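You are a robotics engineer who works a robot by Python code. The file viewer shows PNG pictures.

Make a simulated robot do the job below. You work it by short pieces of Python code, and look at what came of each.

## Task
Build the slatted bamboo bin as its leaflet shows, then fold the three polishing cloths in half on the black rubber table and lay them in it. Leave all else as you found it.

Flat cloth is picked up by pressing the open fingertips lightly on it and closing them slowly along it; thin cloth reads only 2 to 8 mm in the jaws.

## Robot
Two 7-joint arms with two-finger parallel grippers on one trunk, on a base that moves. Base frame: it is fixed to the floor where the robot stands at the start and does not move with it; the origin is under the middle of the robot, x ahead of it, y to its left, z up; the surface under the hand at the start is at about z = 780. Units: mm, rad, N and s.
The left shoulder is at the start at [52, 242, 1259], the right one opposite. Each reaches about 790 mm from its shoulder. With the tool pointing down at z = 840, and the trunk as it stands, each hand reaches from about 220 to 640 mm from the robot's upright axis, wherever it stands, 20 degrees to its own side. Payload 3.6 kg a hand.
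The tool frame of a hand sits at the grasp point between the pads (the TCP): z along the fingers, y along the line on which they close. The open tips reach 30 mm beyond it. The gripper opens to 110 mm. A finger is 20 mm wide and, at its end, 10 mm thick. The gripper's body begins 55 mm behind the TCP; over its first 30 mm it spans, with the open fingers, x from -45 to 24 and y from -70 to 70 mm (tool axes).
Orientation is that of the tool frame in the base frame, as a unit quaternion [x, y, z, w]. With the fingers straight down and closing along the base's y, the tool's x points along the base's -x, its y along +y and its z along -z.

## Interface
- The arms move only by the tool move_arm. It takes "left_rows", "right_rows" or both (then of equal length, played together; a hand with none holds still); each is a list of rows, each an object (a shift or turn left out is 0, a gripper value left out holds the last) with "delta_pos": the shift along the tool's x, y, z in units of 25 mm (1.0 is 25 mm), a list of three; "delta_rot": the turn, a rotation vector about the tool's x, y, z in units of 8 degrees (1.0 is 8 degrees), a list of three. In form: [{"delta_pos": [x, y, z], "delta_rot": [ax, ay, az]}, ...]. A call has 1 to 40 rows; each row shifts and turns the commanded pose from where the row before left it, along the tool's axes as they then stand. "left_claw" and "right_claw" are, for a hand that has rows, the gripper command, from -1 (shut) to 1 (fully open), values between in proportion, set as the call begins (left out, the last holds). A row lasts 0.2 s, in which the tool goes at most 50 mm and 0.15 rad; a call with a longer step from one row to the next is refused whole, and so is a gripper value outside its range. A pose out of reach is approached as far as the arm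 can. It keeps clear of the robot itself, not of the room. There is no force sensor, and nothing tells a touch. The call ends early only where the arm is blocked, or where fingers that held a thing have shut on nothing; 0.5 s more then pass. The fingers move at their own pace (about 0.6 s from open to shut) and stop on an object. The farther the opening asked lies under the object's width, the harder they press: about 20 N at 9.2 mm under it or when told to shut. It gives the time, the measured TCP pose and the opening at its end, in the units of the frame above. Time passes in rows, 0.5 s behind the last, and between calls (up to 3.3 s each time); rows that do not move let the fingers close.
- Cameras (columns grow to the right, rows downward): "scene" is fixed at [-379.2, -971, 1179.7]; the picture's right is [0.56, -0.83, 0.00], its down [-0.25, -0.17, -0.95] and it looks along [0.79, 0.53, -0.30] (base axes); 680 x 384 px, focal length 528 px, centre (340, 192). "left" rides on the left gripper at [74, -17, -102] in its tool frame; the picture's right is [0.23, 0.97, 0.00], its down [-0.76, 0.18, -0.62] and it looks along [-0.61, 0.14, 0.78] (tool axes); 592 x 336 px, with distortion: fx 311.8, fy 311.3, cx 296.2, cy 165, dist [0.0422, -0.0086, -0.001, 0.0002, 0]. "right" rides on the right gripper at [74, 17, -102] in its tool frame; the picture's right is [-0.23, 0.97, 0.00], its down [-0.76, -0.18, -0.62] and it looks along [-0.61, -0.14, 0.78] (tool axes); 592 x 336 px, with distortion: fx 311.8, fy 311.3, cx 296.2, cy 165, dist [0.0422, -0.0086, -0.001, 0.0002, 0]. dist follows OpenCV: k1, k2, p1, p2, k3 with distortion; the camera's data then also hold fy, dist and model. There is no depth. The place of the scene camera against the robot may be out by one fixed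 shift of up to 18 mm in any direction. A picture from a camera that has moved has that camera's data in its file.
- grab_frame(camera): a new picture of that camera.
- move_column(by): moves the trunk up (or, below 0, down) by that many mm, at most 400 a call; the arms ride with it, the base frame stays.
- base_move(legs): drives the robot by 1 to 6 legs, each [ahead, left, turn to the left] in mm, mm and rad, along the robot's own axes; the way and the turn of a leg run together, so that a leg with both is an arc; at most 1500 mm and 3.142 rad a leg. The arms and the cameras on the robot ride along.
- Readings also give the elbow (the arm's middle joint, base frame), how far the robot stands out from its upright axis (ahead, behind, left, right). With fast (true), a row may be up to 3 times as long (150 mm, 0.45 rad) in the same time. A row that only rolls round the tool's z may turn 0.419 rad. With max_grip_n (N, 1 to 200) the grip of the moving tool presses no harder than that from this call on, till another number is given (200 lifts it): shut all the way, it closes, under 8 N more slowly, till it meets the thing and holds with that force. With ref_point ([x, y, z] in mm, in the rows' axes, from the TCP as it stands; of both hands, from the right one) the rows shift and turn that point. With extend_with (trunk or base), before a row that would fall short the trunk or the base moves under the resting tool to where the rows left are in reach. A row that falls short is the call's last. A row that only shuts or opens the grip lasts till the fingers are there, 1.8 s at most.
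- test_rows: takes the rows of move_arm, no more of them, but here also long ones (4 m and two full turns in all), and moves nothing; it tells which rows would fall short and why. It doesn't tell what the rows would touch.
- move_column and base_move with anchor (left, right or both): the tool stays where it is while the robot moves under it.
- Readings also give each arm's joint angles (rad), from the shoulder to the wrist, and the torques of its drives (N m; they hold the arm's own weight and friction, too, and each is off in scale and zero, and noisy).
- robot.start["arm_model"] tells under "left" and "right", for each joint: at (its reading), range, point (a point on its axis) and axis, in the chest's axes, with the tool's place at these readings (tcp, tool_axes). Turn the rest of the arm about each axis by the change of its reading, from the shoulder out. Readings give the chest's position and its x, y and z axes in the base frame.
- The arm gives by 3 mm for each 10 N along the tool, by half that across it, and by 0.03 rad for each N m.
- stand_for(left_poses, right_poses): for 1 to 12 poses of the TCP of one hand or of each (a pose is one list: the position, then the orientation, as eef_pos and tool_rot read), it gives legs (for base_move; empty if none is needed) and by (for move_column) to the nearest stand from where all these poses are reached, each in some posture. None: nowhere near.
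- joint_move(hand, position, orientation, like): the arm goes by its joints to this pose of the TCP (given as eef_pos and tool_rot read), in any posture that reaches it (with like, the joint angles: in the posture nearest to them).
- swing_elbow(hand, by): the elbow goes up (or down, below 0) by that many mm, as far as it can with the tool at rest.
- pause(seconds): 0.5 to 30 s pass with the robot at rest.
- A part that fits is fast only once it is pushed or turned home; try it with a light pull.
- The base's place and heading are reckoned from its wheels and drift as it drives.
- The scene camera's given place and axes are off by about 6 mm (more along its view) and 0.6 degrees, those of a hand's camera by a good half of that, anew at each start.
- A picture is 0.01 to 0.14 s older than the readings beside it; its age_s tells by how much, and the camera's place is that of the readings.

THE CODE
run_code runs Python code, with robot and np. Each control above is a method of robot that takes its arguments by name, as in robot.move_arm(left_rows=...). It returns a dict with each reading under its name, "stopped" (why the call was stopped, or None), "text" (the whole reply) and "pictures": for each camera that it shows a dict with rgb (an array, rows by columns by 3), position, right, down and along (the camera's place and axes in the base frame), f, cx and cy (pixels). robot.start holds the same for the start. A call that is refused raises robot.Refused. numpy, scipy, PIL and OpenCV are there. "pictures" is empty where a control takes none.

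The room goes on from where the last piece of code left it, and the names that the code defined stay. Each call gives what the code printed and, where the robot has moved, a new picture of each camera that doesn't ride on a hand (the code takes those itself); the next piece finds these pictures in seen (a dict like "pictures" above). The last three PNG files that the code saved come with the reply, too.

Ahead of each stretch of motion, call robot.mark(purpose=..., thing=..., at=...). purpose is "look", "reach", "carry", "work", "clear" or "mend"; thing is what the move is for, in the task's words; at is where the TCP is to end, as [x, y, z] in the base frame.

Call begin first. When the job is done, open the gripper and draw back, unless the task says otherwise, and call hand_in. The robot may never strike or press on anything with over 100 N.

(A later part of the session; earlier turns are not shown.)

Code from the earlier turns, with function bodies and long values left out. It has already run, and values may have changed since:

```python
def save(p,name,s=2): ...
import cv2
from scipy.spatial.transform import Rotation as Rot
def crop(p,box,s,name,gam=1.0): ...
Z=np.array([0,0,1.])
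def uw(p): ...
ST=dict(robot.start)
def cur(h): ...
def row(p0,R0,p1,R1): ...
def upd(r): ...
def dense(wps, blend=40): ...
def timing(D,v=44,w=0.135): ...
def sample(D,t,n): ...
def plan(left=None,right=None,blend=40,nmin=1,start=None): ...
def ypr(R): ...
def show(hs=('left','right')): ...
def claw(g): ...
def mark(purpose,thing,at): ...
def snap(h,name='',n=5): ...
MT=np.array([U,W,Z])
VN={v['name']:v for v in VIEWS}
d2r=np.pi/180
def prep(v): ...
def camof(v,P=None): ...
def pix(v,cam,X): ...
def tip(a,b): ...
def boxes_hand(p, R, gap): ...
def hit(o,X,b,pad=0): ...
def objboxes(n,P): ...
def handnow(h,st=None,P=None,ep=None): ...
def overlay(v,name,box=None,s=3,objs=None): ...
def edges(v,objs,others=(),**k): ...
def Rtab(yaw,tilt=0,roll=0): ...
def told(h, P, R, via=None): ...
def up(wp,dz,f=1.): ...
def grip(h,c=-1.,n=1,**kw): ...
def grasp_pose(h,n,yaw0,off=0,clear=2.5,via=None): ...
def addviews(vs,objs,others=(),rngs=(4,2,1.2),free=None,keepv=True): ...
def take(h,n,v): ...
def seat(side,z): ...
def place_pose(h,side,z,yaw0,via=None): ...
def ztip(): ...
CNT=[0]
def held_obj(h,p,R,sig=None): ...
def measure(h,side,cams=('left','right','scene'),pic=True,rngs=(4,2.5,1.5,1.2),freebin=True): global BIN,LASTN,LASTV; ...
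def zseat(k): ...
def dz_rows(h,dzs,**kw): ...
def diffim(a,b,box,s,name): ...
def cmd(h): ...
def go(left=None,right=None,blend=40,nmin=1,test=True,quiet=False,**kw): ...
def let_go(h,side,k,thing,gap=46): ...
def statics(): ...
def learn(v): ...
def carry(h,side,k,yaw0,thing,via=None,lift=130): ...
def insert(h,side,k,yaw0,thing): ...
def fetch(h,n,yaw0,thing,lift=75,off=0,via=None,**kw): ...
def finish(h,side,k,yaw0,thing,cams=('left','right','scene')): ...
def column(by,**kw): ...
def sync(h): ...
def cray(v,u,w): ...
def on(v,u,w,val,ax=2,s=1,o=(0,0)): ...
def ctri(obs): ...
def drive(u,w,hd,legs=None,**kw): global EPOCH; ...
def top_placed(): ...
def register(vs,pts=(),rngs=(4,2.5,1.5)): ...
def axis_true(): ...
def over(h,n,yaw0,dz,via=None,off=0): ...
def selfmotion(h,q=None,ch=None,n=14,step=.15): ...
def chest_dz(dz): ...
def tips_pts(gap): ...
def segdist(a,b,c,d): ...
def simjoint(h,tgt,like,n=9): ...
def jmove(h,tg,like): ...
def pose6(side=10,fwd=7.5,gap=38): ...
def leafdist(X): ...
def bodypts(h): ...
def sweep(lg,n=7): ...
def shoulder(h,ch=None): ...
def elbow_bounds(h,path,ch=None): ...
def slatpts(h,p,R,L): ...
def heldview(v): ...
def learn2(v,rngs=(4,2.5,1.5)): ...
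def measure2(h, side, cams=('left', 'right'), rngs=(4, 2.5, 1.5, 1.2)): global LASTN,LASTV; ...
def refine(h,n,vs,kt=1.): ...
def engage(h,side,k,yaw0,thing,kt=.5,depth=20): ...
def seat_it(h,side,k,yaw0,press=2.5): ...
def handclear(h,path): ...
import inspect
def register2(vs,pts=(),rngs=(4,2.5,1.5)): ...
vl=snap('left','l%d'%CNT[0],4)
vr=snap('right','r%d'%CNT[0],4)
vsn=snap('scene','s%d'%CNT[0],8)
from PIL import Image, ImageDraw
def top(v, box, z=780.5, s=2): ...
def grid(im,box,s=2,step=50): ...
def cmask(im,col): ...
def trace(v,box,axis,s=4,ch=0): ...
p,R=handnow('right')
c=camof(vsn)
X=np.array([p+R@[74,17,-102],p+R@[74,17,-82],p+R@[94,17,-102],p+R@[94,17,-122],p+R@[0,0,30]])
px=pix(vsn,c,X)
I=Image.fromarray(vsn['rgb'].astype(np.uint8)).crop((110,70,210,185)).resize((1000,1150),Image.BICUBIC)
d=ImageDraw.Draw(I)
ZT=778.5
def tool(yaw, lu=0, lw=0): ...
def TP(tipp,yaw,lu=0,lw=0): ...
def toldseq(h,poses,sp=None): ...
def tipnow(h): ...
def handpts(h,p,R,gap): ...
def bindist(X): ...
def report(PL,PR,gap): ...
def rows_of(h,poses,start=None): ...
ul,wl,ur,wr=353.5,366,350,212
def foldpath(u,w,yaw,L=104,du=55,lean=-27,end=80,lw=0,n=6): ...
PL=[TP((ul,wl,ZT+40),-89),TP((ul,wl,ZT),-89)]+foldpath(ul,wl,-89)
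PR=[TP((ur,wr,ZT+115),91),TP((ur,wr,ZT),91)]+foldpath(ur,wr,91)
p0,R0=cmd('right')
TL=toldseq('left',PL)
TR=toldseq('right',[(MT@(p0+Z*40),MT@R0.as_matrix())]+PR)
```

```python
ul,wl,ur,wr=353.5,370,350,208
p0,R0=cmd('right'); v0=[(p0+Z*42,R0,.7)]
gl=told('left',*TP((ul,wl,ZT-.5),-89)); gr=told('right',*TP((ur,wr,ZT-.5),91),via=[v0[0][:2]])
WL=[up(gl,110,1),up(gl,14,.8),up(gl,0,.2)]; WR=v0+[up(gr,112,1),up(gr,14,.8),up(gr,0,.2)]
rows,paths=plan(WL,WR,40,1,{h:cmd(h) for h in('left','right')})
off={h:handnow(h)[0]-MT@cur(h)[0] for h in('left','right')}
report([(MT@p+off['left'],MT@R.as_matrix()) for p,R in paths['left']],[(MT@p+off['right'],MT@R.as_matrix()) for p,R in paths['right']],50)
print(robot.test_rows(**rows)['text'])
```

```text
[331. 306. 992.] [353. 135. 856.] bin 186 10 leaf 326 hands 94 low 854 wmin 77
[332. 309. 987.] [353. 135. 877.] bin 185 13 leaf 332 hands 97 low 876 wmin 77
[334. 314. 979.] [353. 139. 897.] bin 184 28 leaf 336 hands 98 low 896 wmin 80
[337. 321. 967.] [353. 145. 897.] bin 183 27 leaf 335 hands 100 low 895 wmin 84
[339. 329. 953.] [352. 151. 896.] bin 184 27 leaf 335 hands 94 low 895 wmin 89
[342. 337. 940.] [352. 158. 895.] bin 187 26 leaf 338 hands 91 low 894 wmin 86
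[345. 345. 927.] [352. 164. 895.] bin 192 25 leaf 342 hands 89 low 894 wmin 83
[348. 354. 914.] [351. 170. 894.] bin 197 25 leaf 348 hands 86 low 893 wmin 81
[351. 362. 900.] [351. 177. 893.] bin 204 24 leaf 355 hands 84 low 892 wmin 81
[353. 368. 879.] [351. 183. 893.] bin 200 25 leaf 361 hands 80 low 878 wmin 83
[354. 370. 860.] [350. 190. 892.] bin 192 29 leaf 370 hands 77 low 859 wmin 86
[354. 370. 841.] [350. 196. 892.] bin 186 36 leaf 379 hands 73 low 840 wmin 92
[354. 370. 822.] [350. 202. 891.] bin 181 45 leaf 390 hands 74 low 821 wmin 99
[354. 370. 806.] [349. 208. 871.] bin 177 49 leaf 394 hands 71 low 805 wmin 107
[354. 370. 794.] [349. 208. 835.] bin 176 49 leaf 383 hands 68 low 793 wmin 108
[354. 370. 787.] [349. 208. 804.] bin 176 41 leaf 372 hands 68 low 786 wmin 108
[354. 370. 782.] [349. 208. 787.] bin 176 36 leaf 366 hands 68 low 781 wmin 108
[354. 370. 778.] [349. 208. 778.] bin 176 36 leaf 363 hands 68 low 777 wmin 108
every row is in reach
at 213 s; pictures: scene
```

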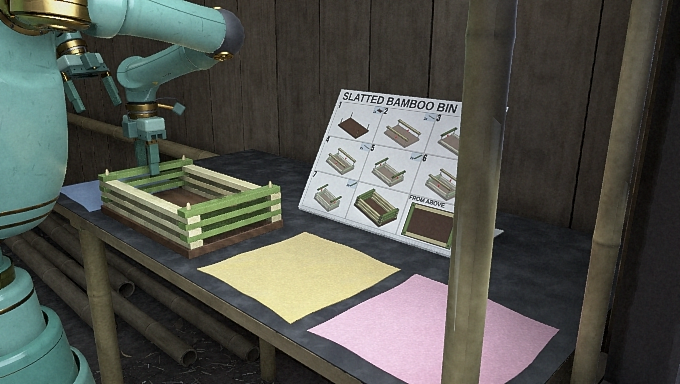

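```python
mark('reach','blue polishing cloth',gr[0])
go(left=WL,right=WR,blend=40,left_claw=claw(50),right_claw=claw(50))
def look(scene=True,box=(0,60,340,290),s=4):
    global vl,vr,vsn
    CNT[0]+=1
    vl=snap('left','l%d'%CNT[0],3); vr=snap('right','r%d'%CNT[0],3); vsn=snap('scene','s%d'%CNT[0],6)
    for v in (vl,vr,vsn): prep(v); VN[v['name']]=v
    save(vl,'a.png',2); save(vr,'b.png',2)
    if scene: crop(vsn,box,s,'c.png')
    for h in('left','right'): print(h,'tip',tipnow(h).round(1),'gap',ST[h+'_finger_gap'])
look()
```

```text
rows 17 t 216.4
left uw [344.75 367.65 813.7 ] yaw -88.34 tilt -0.18 roll -0.31 gap 50.0 elbow [  83.    482.68 1051.  ] q [0.909, 0.583, -1.155, 1.489, 1.496, -1.758, -0.501]
right uw [337.85 205.76 810.9 ] yaw 91.66 tilt -0.24 roll 0.10 gap 50.0 elbow [ 344.21  -42.41 1147.9 ] q [1.438, -0.089, -2.073, 1.23, 1.827, -1.234, 0.452]
   err [-0.15 -0.22  3.81] [0.0, -0.12, 0.36] tq [10.58, -0.86, 3.4, 1.7, 0.23, 0.31, -0.13]
   err [-0.48 -0.56  1.84] [-0.17, -0.02, 0.09] tq [20.14, -0.95, 2.95, -0.73, -0.13, 0.05, -0.01]
left tip [353.4 369.8 781.8] gap 50.0
right tip [349.4 207.5 779.9] gap 50.0
at 216 s; pictures: scene, a.png, b.png, c.png
```

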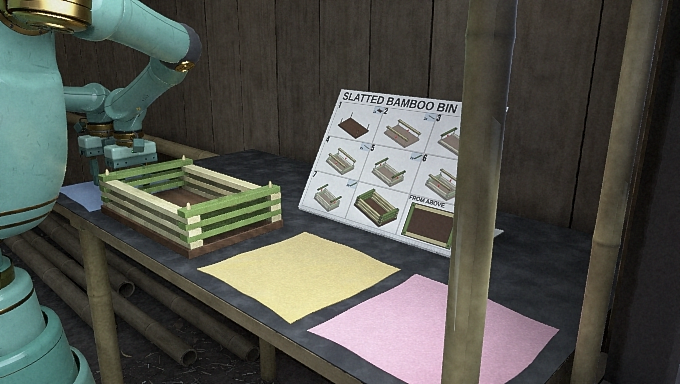

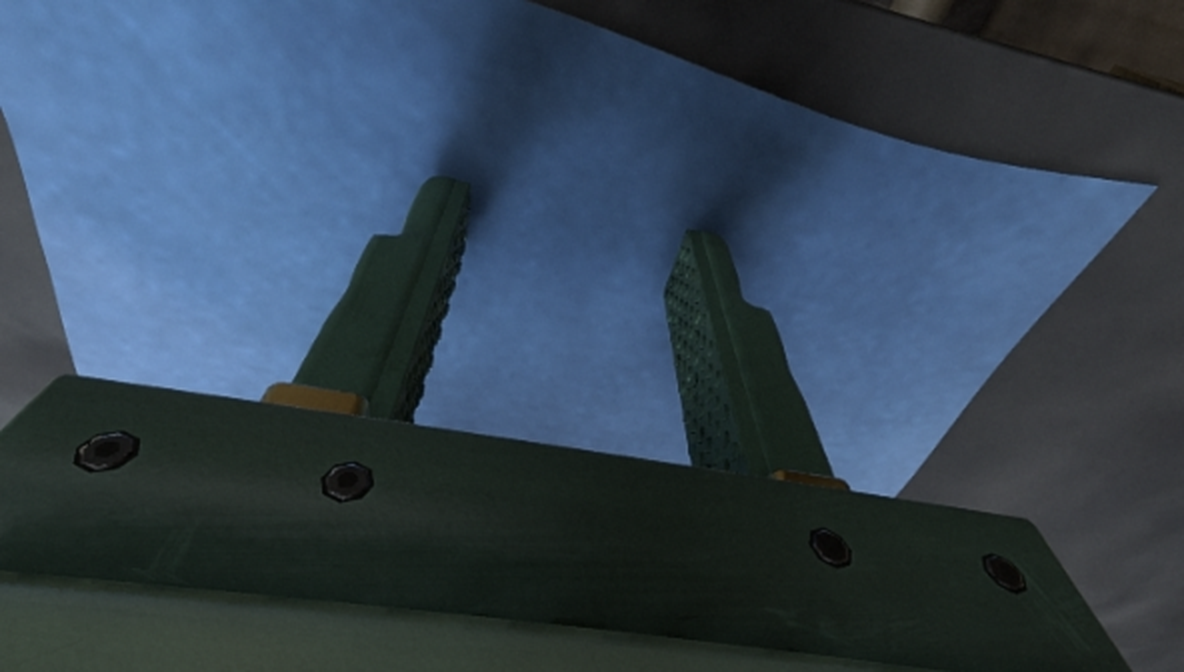

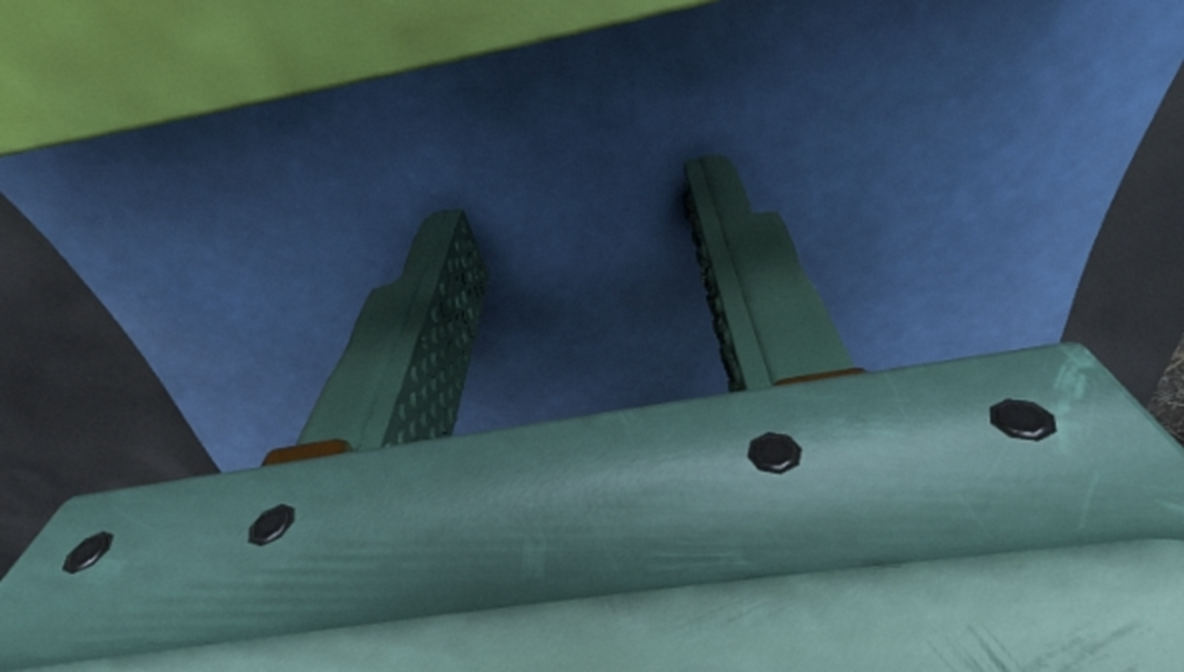

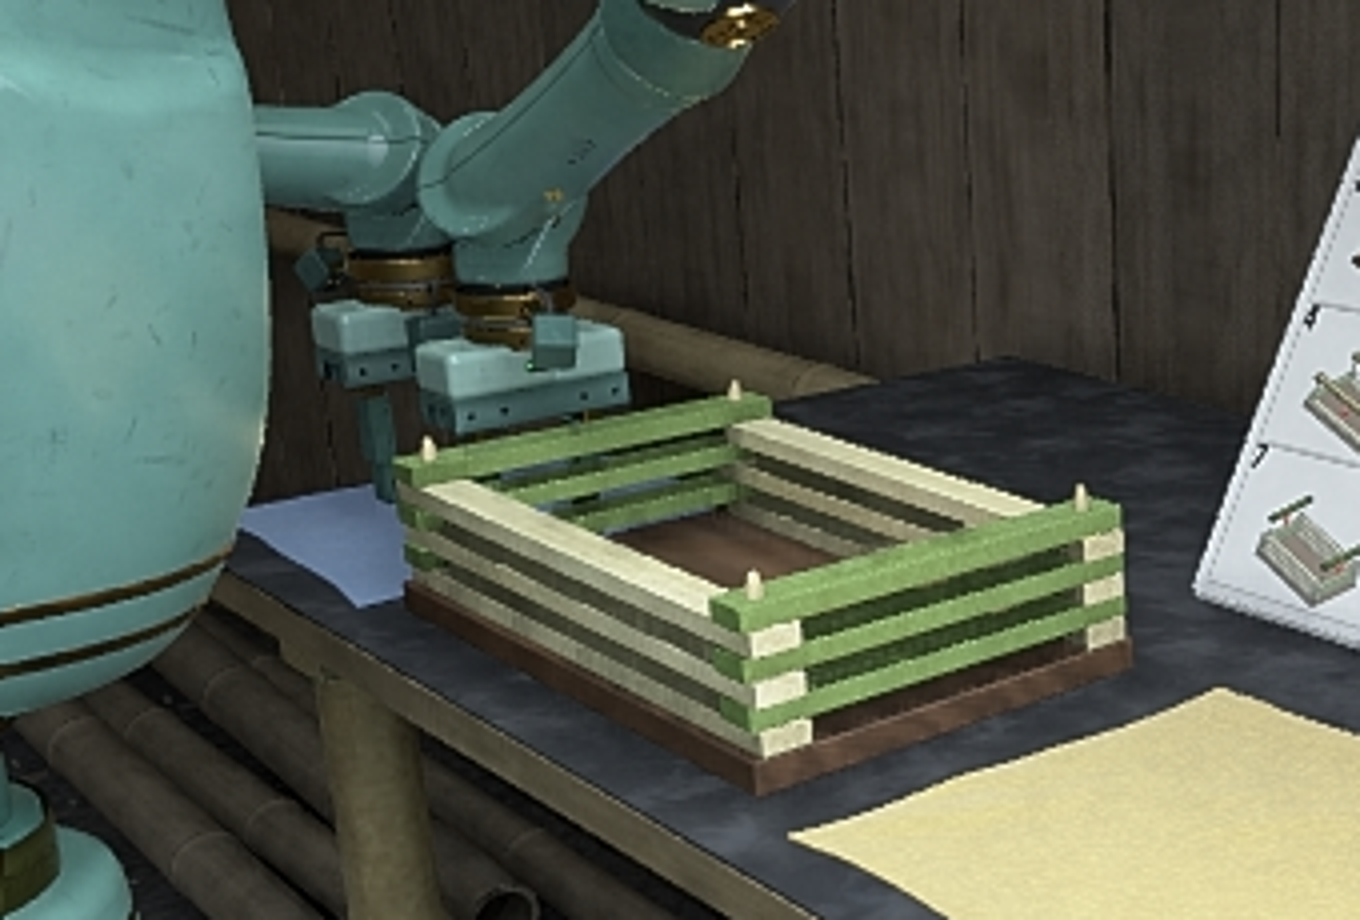

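```python
for v,pts in((vl,[(8,120),(72,368),(1157,185),(1040,320),(900,495),(560,10)]),(vr,[(5,190),(120,325),(215,468),(1180,65),(1064,338)])):
    zt=tipnow(v['hand'])[2]; print([on(v,*p,zt,s=2)[:2].round(1).tolist() for p in pts])
def grip2(gl,gr,n=1,**kw):
    z=[dict(delta_pos=[0,0,0],delta_rot=[0,0,0])]*n
    r=upd(robot.move_arm(left_rows=z,right_rows=z,left_claw=gl,right_claw=gr,**kw)); print('gaps',ST['left_finger_gap'],ST['right_finger_gap'],r['stopped'],'t',ST['time_s']); return r
mark('work','blue polishing cloth',cur('right')[0])
grip2(-1,-1,max_grip_n=15)
look()
```

```text
[[234.4, 368.4], [230.2, 296.8], [475.4, 416.0], [476.7, 377.4], [482.4, 302.3], [339.0, 418.3]]
[[474.7, 174.7], [475.6, 213.9], [484.8, 272.1], [225.9, 198.5], [229.6, 269.1]]
gaps 2.1 2.1 None t 218.7
left tip [353.2 369.3 781.8] gap 2.1
right tip [350.3 207.7 779.9] gap 2.1
at 219 s; pictures: scene, a.png, b.png, c.png
```

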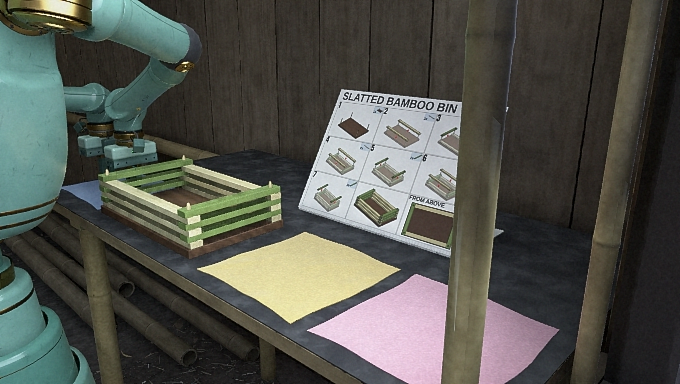

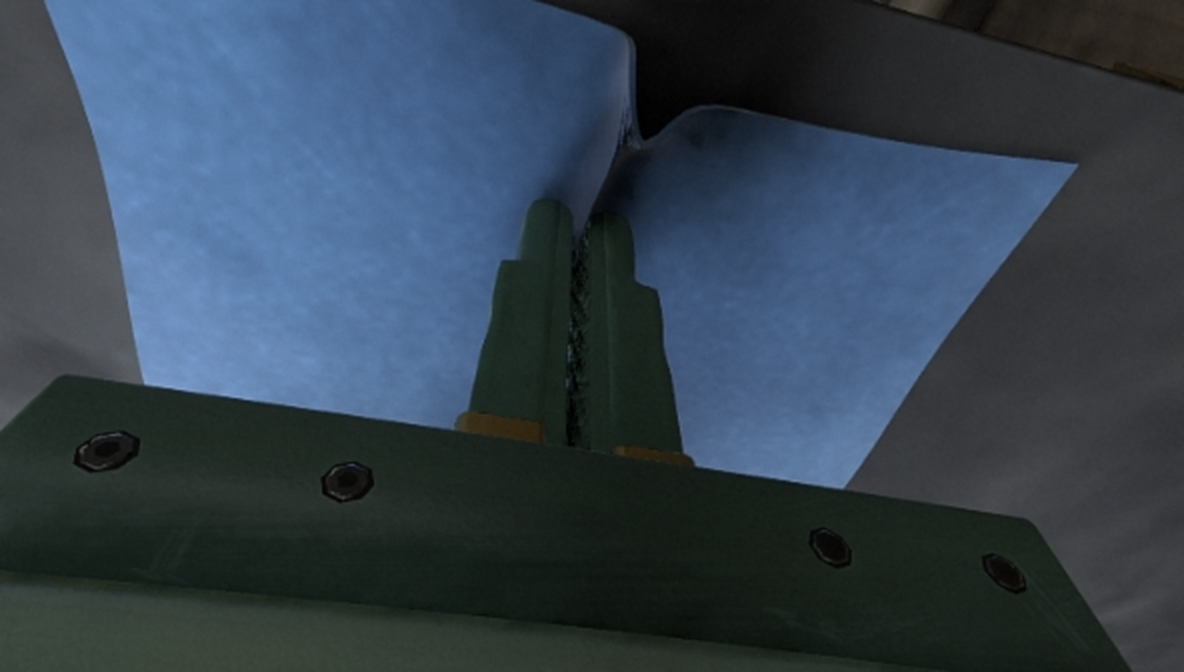

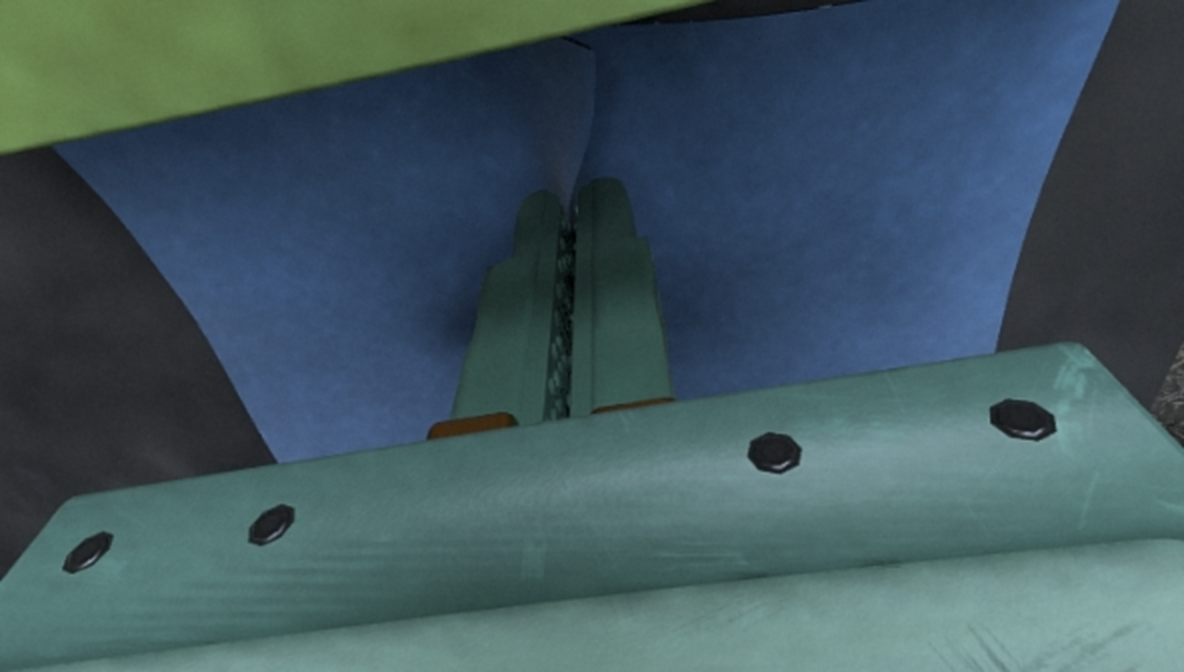

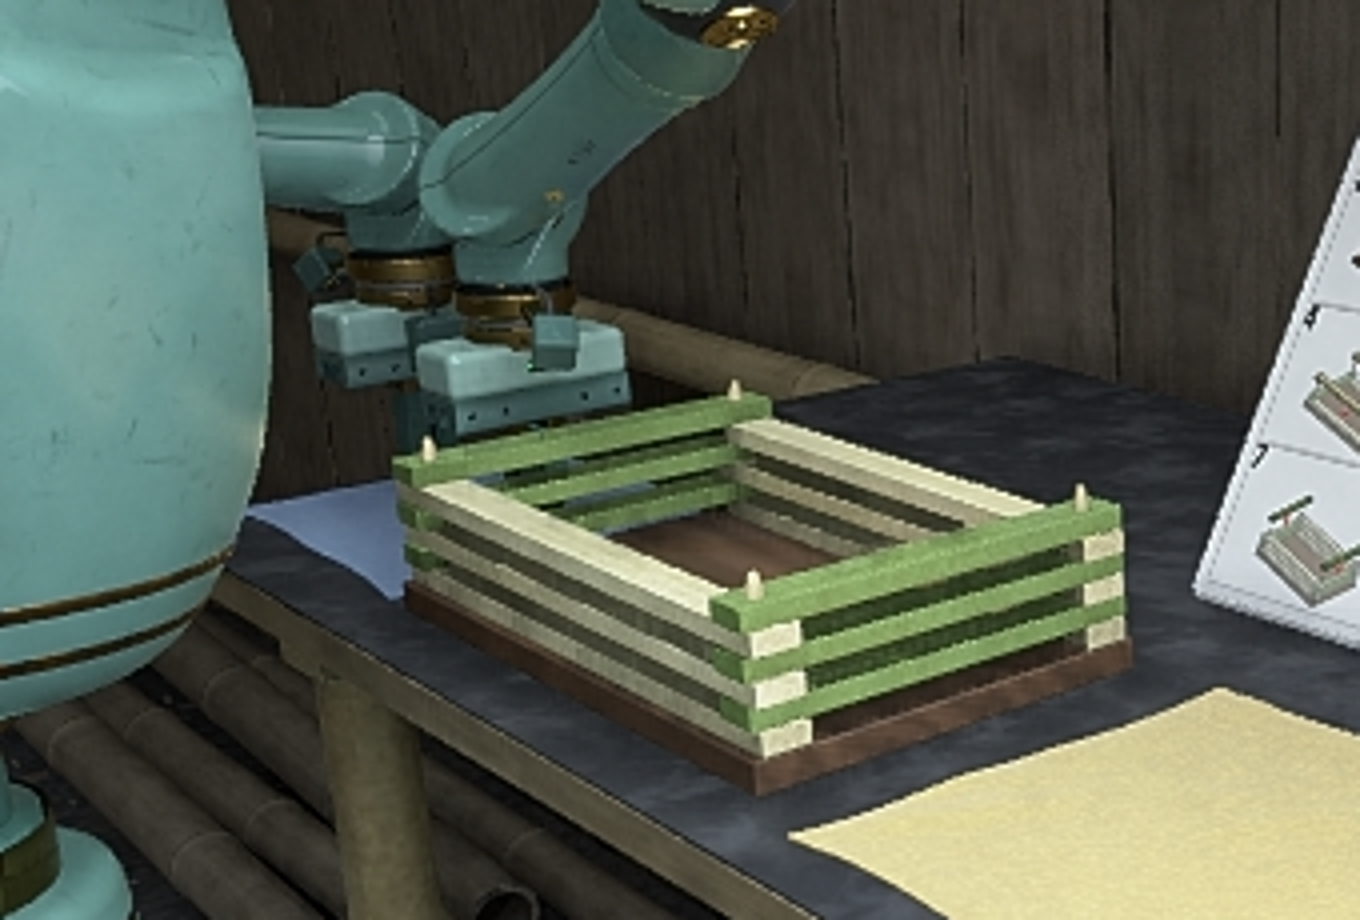

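```python
for v,pts in((vl,[(48,5),(95,140),(143,383),(1078,165),(955,330),(845,487)]),(vr,[(55,147),(185,305),(278,462),(1118,3),(1040,200),(997,350)])):
    zt=tipnow(v['hand'])[2]; print([on(v,*p,zt,s=2)[:2].round(1).tolist() for p in pts])
def go2(PL,PR,sp=None,blend=25,**kw):
    TL=toldseq('left',PL,sp); TR=toldseq('right',PR,sp)
    return go(left=TL,right=TR,blend=blend,**kw)
FL=foldpath(ul,wl,-89,L=108); FR=foldpath(ur,wr,91,L=108)
mark('work','blue polishing cloth',MT.T@FR[-1][0])
go2(FL[:3],FR[:3],[.5,.55,.55])
look()
```

```text
[[248.2, 394.0], [250.4, 368.4], [247.3, 295.3], [455.6, 415.1], [457.9, 368.2], [462.9, 300.3]]
[[457.6, 168.4], [456.3, 211.8], [464.9, 274.4], [241.8, 184.3], [246.0, 224.6], [246.8, 270.6]]
rows 6 t 220.5
left uw [399.55 367.71 919.1 ] yaw -88.50 tilt 0.05 roll -0.41 gap 2.1 elbow [ 131.2   479.04 1098.8 ] q [1.138, 0.518, -1.119, 1.436, 1.759, -2.025, -0.384]
right uw [394.67 206.46 916.6 ] yaw 91.50 tilt -0.32 roll 0.02 gap 2.1 elbow [ 365.43  -60.25 1214.1 ] q [1.649, -0.009, -1.969, 1.269, 2.066, -1.407, 0.375]
   err [ 0.02 -0.1   0.56] [-0.21, -0.17, 0.22] tq [16.14, 0.09, 6.21, 2.46, -0.3, 0.01, -0.13]
   err [ 1.07  0.14 -0.44] [-0.15, 0.07, -0.05] tq [23.93, -0.85, 4.35, -1.3, 0.02, 0.03, -0.01]
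left tip [408.6 369.8 887.1] gap 2.1
right tip [406.  208.2 886.1] gap 2.1
at 221 s; pictures: scene, a.png, b.png, c.png
```

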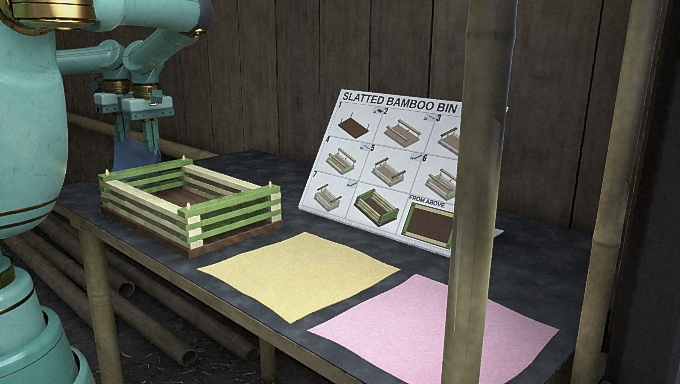

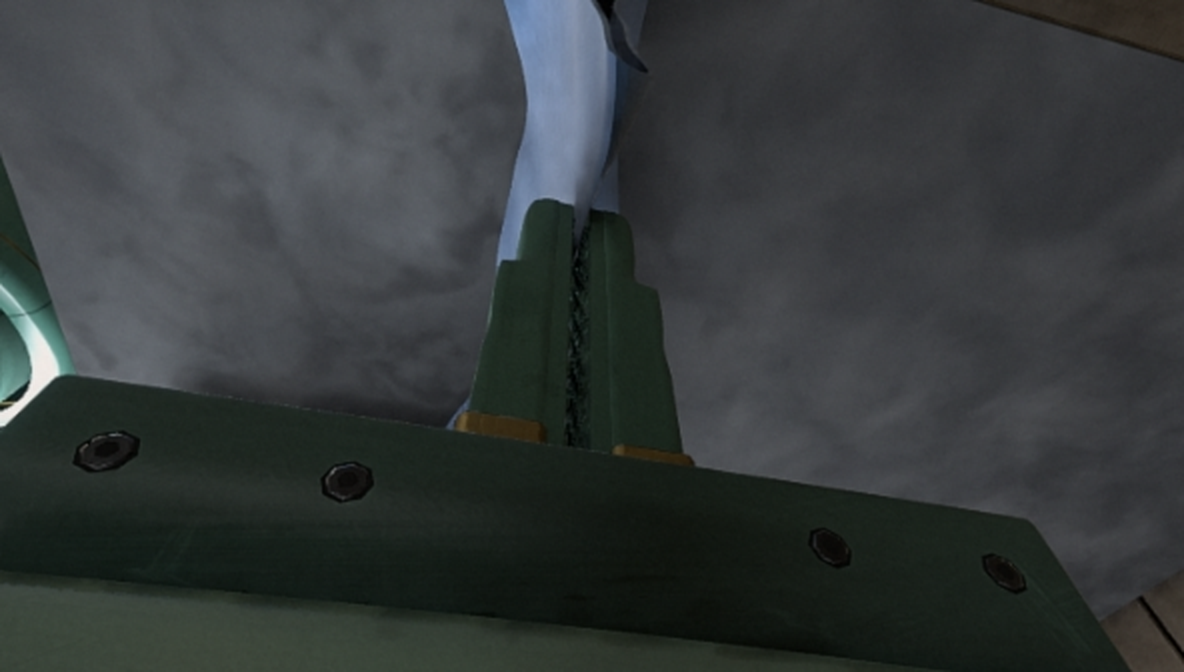

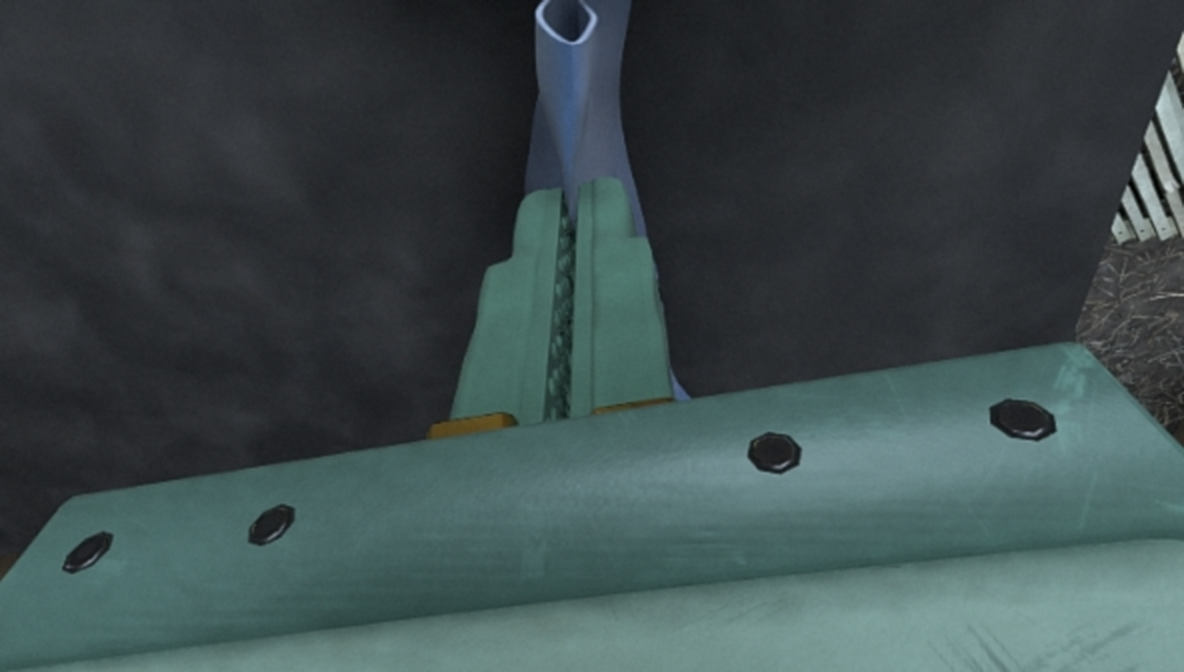

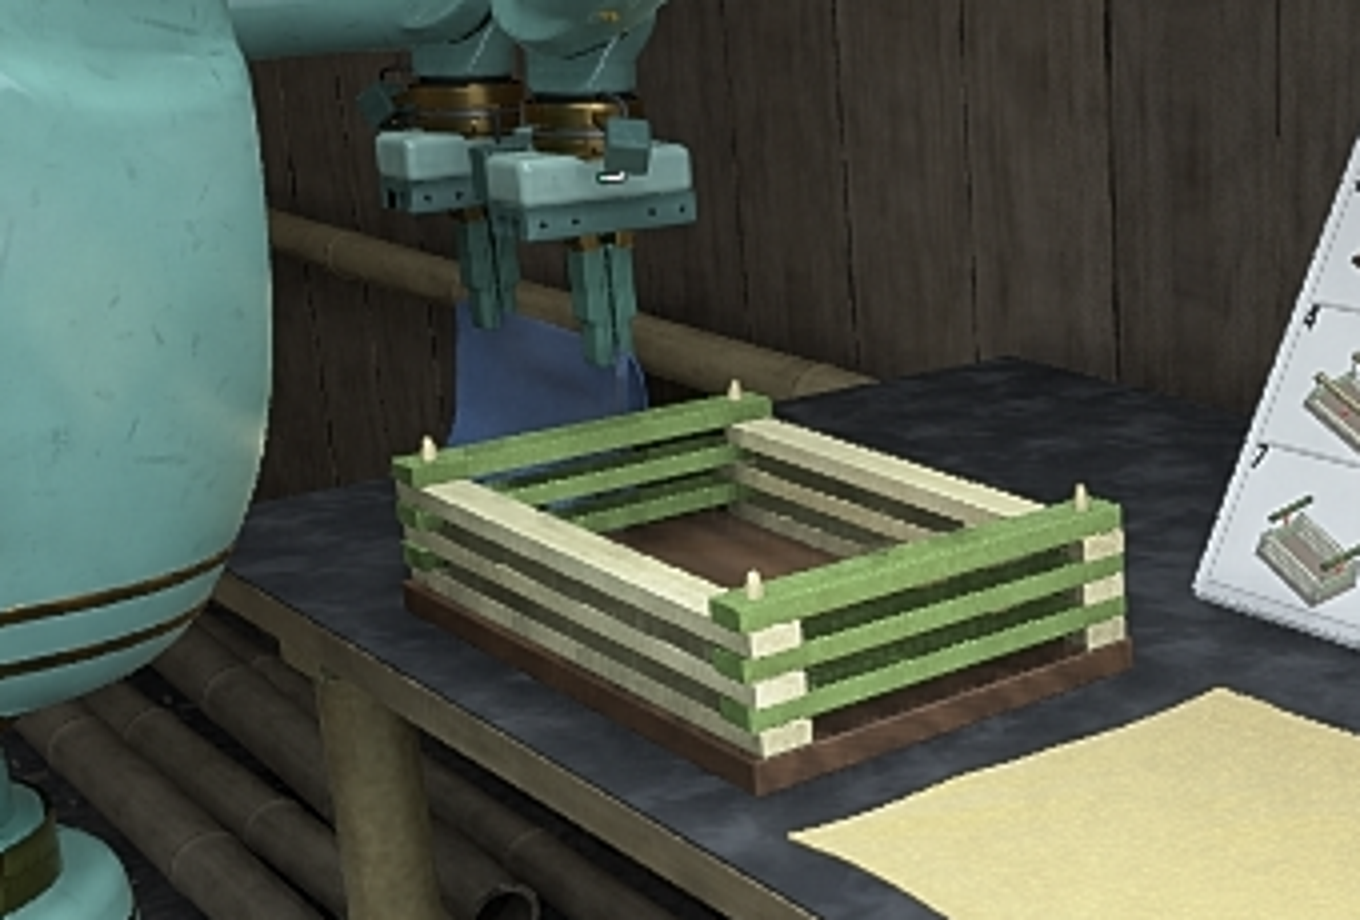

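```python
def drape(uc,w,yaw,z0,L=106,lean=-27,a0=22,a1=80,lw=0,n=5):
    P=[]
    for a in np.linspace(a0,a1,n):
        P.append(TP((uc+np.sign(lean)*L*np.sin(a*d2r),w,z0+L*np.cos(a*d2r)),yaw,lean*a/a1,lw))
    return P
PL=[TP((ul+47,wl,ZT+119),-89,-2)]+drape(ul+52,wl,-89,ZT+1); PR=[TP((ur+47,wr,ZT+119),91,-2)]+drape(ur+52,wr,91,ZT+1)
report(PL,PR,30)
mark('work','blue polishing cloth',MT.T@PR[-1][0])
go2(PL,PR,[.5]*6,blend=15)
look()
```

```text
[400. 370. 898.] [397. 208. 898.] bin 210 57 leaf 377 hands 68 low 896 wmin 107
[366. 370. 878.] [362. 208. 878.] bin 198 50 leaf 400 hands 68 low 873 wmin 107
[342. 370. 865.] [339. 208. 865.] bin 191 50 leaf 415 hands 68 low 858 wmin 107
[323. 370. 846.] [320. 208. 846.] bin 183 48 leaf 422 hands 68 low 837 wmin 107
[309. 370. 823.] [306. 208. 823.] bin 175 43 leaf 427 hands 68 low 812 wmin 107
[301. 370. 798.] [298. 208. 798.] bin 172 34 leaf 430 hands 68 low 785 wmin 107
rows 9 t 223.1
left uw [278.42 367.54 826.8 ] yaw -88.56 tilt 0.37 roll -27.15 gap 2.1 elbow [ -40.38  531.38 1052.1 ] q [0.555, 0.922, -1.068, 2.046, 0.84, -1.29, -0.387]
right uw [273.02 205.09 825.7 ] yaw 91.36 tilt -0.69 roll 27.02 gap 2.1 elbow [ 318.19   -1.24 1149.  ] q [1.445, -0.251, -2.18, 1.557, 1.433, -1.623, 1.281]
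   err [-0.72 -0.39  0.21] [-0.17, 0.11, 0.21] tq [9.73, 3.57, 5.51, 2.62, -0.53, -0.21, -0.17]
   err [ 0.17 -0.43 -0.01] [-0.17, 0.14, -0.1] tq [16.63, -1.49, 4.01, -0.08, 0.04, -0.33, -0.11]
left tip [300.3 369.6 798.1] gap 2.1
right tip [298.  207.2 797.7] gap 2.1
at 223 s; pictures: scene, a.png, b.png, c.png
```

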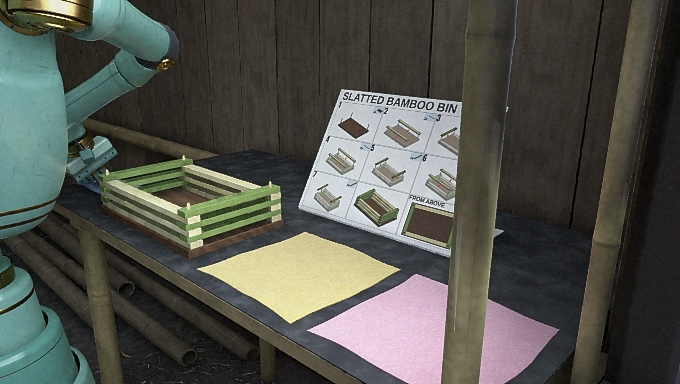

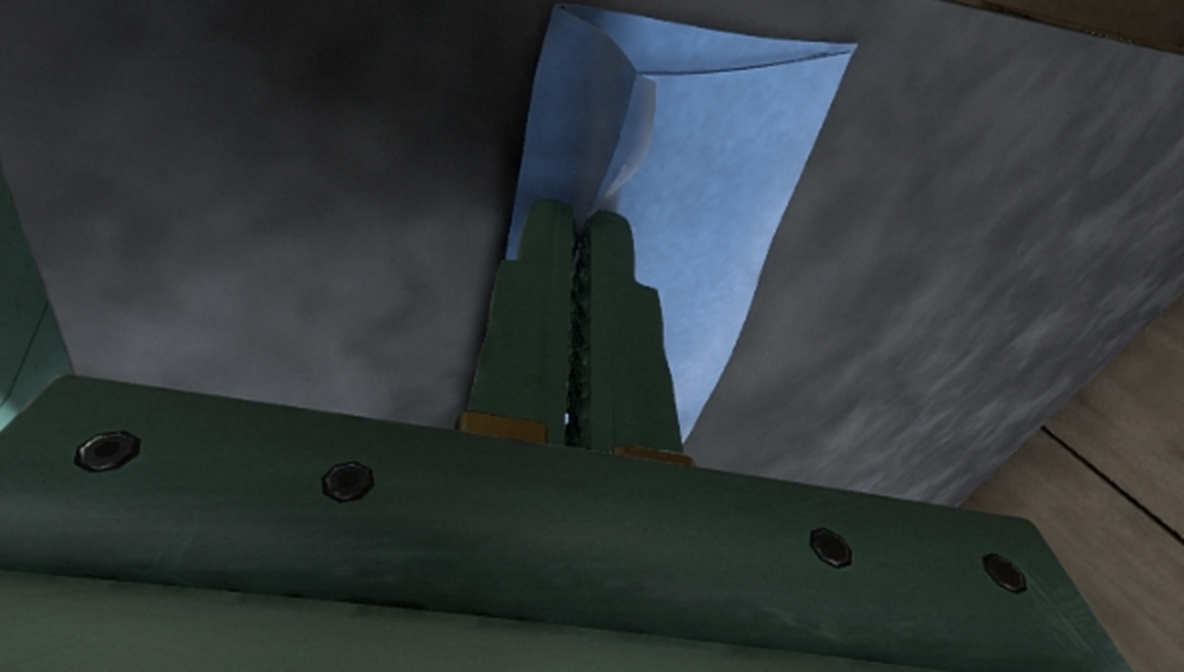

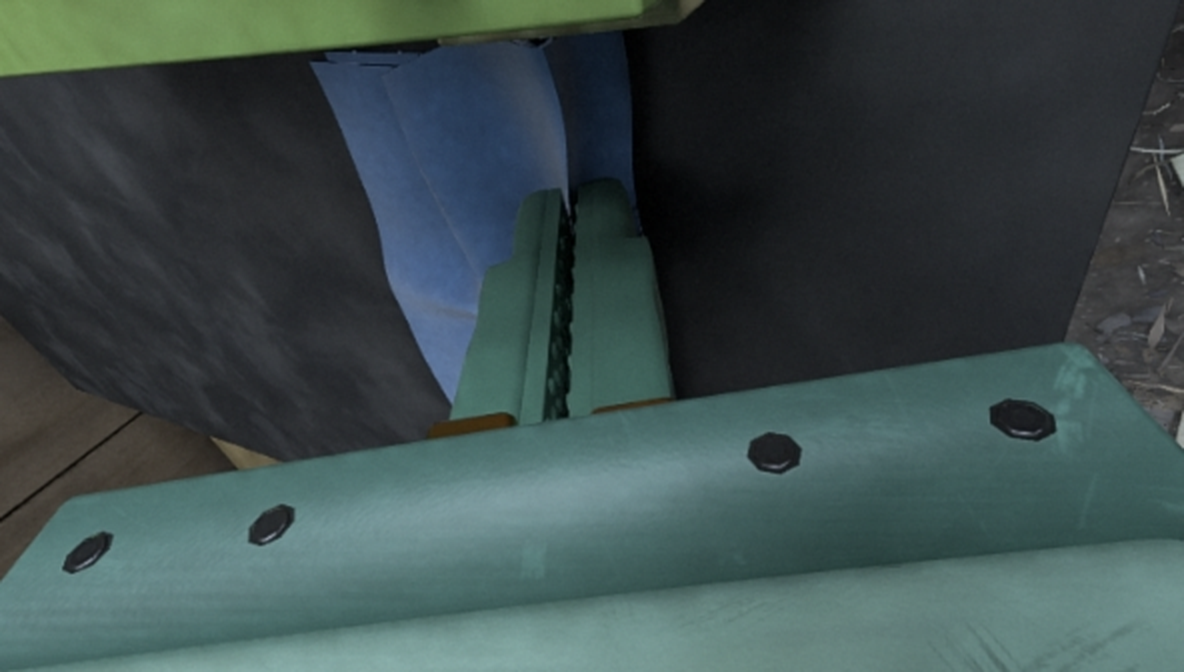

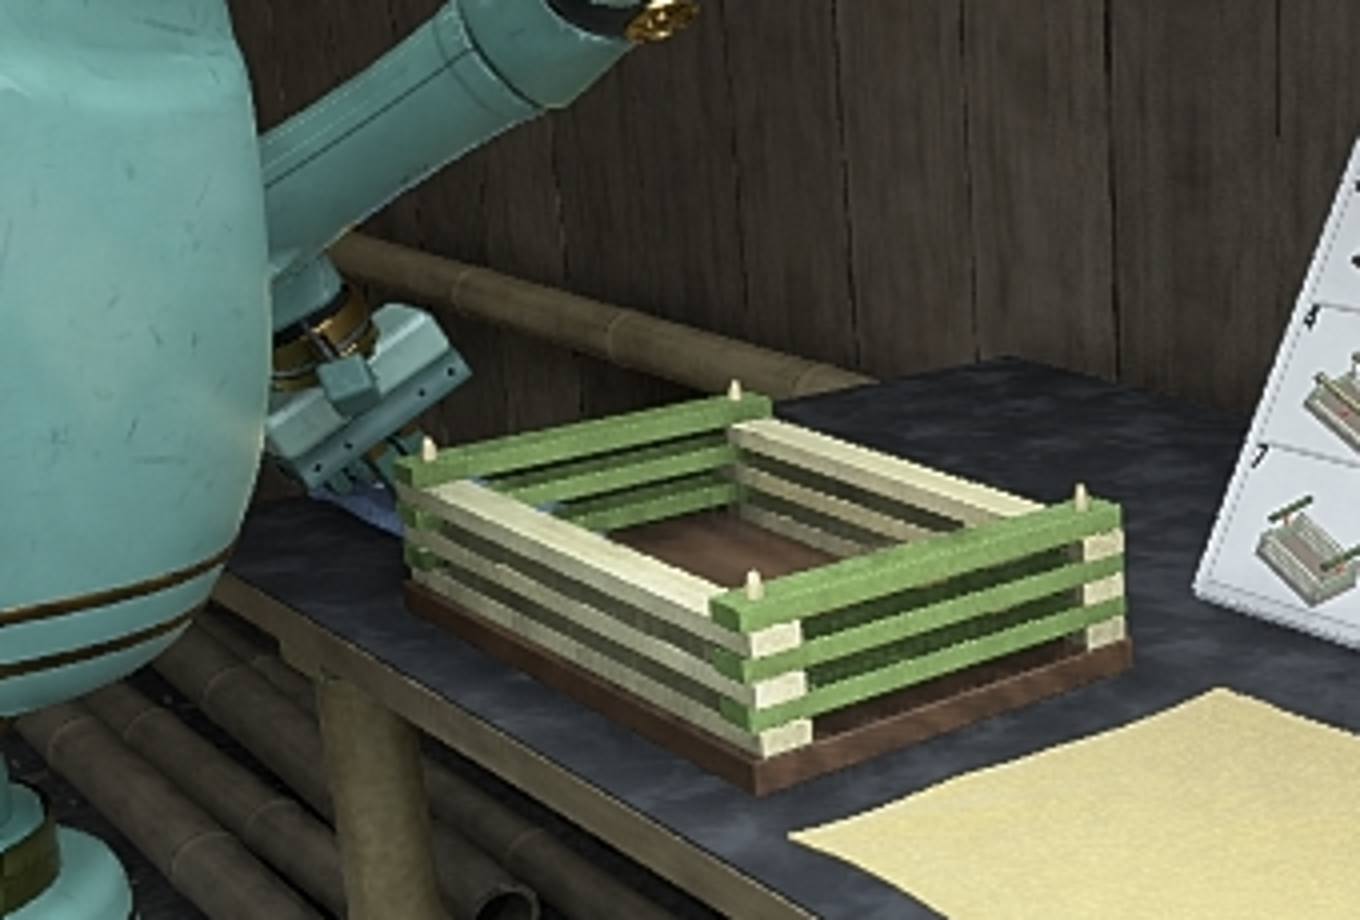

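```python
b=(230,450,140,450)
I=Image.new('RGB',(310*4,220*4*2))
I.paste(grid(top(vl,b,s=4),b,4,20),(0,0)); I.paste(grid(top(vr,b,s=4),b,4,20),(0,880)); I.save('a.png')
crop(vl,(230,0,450,230),5,'b.png'); crop(vr,(140,0,350,230),5,'c.png',.8)
```

```text
at 223 s; pictures: a.png, b.png, c.png
```

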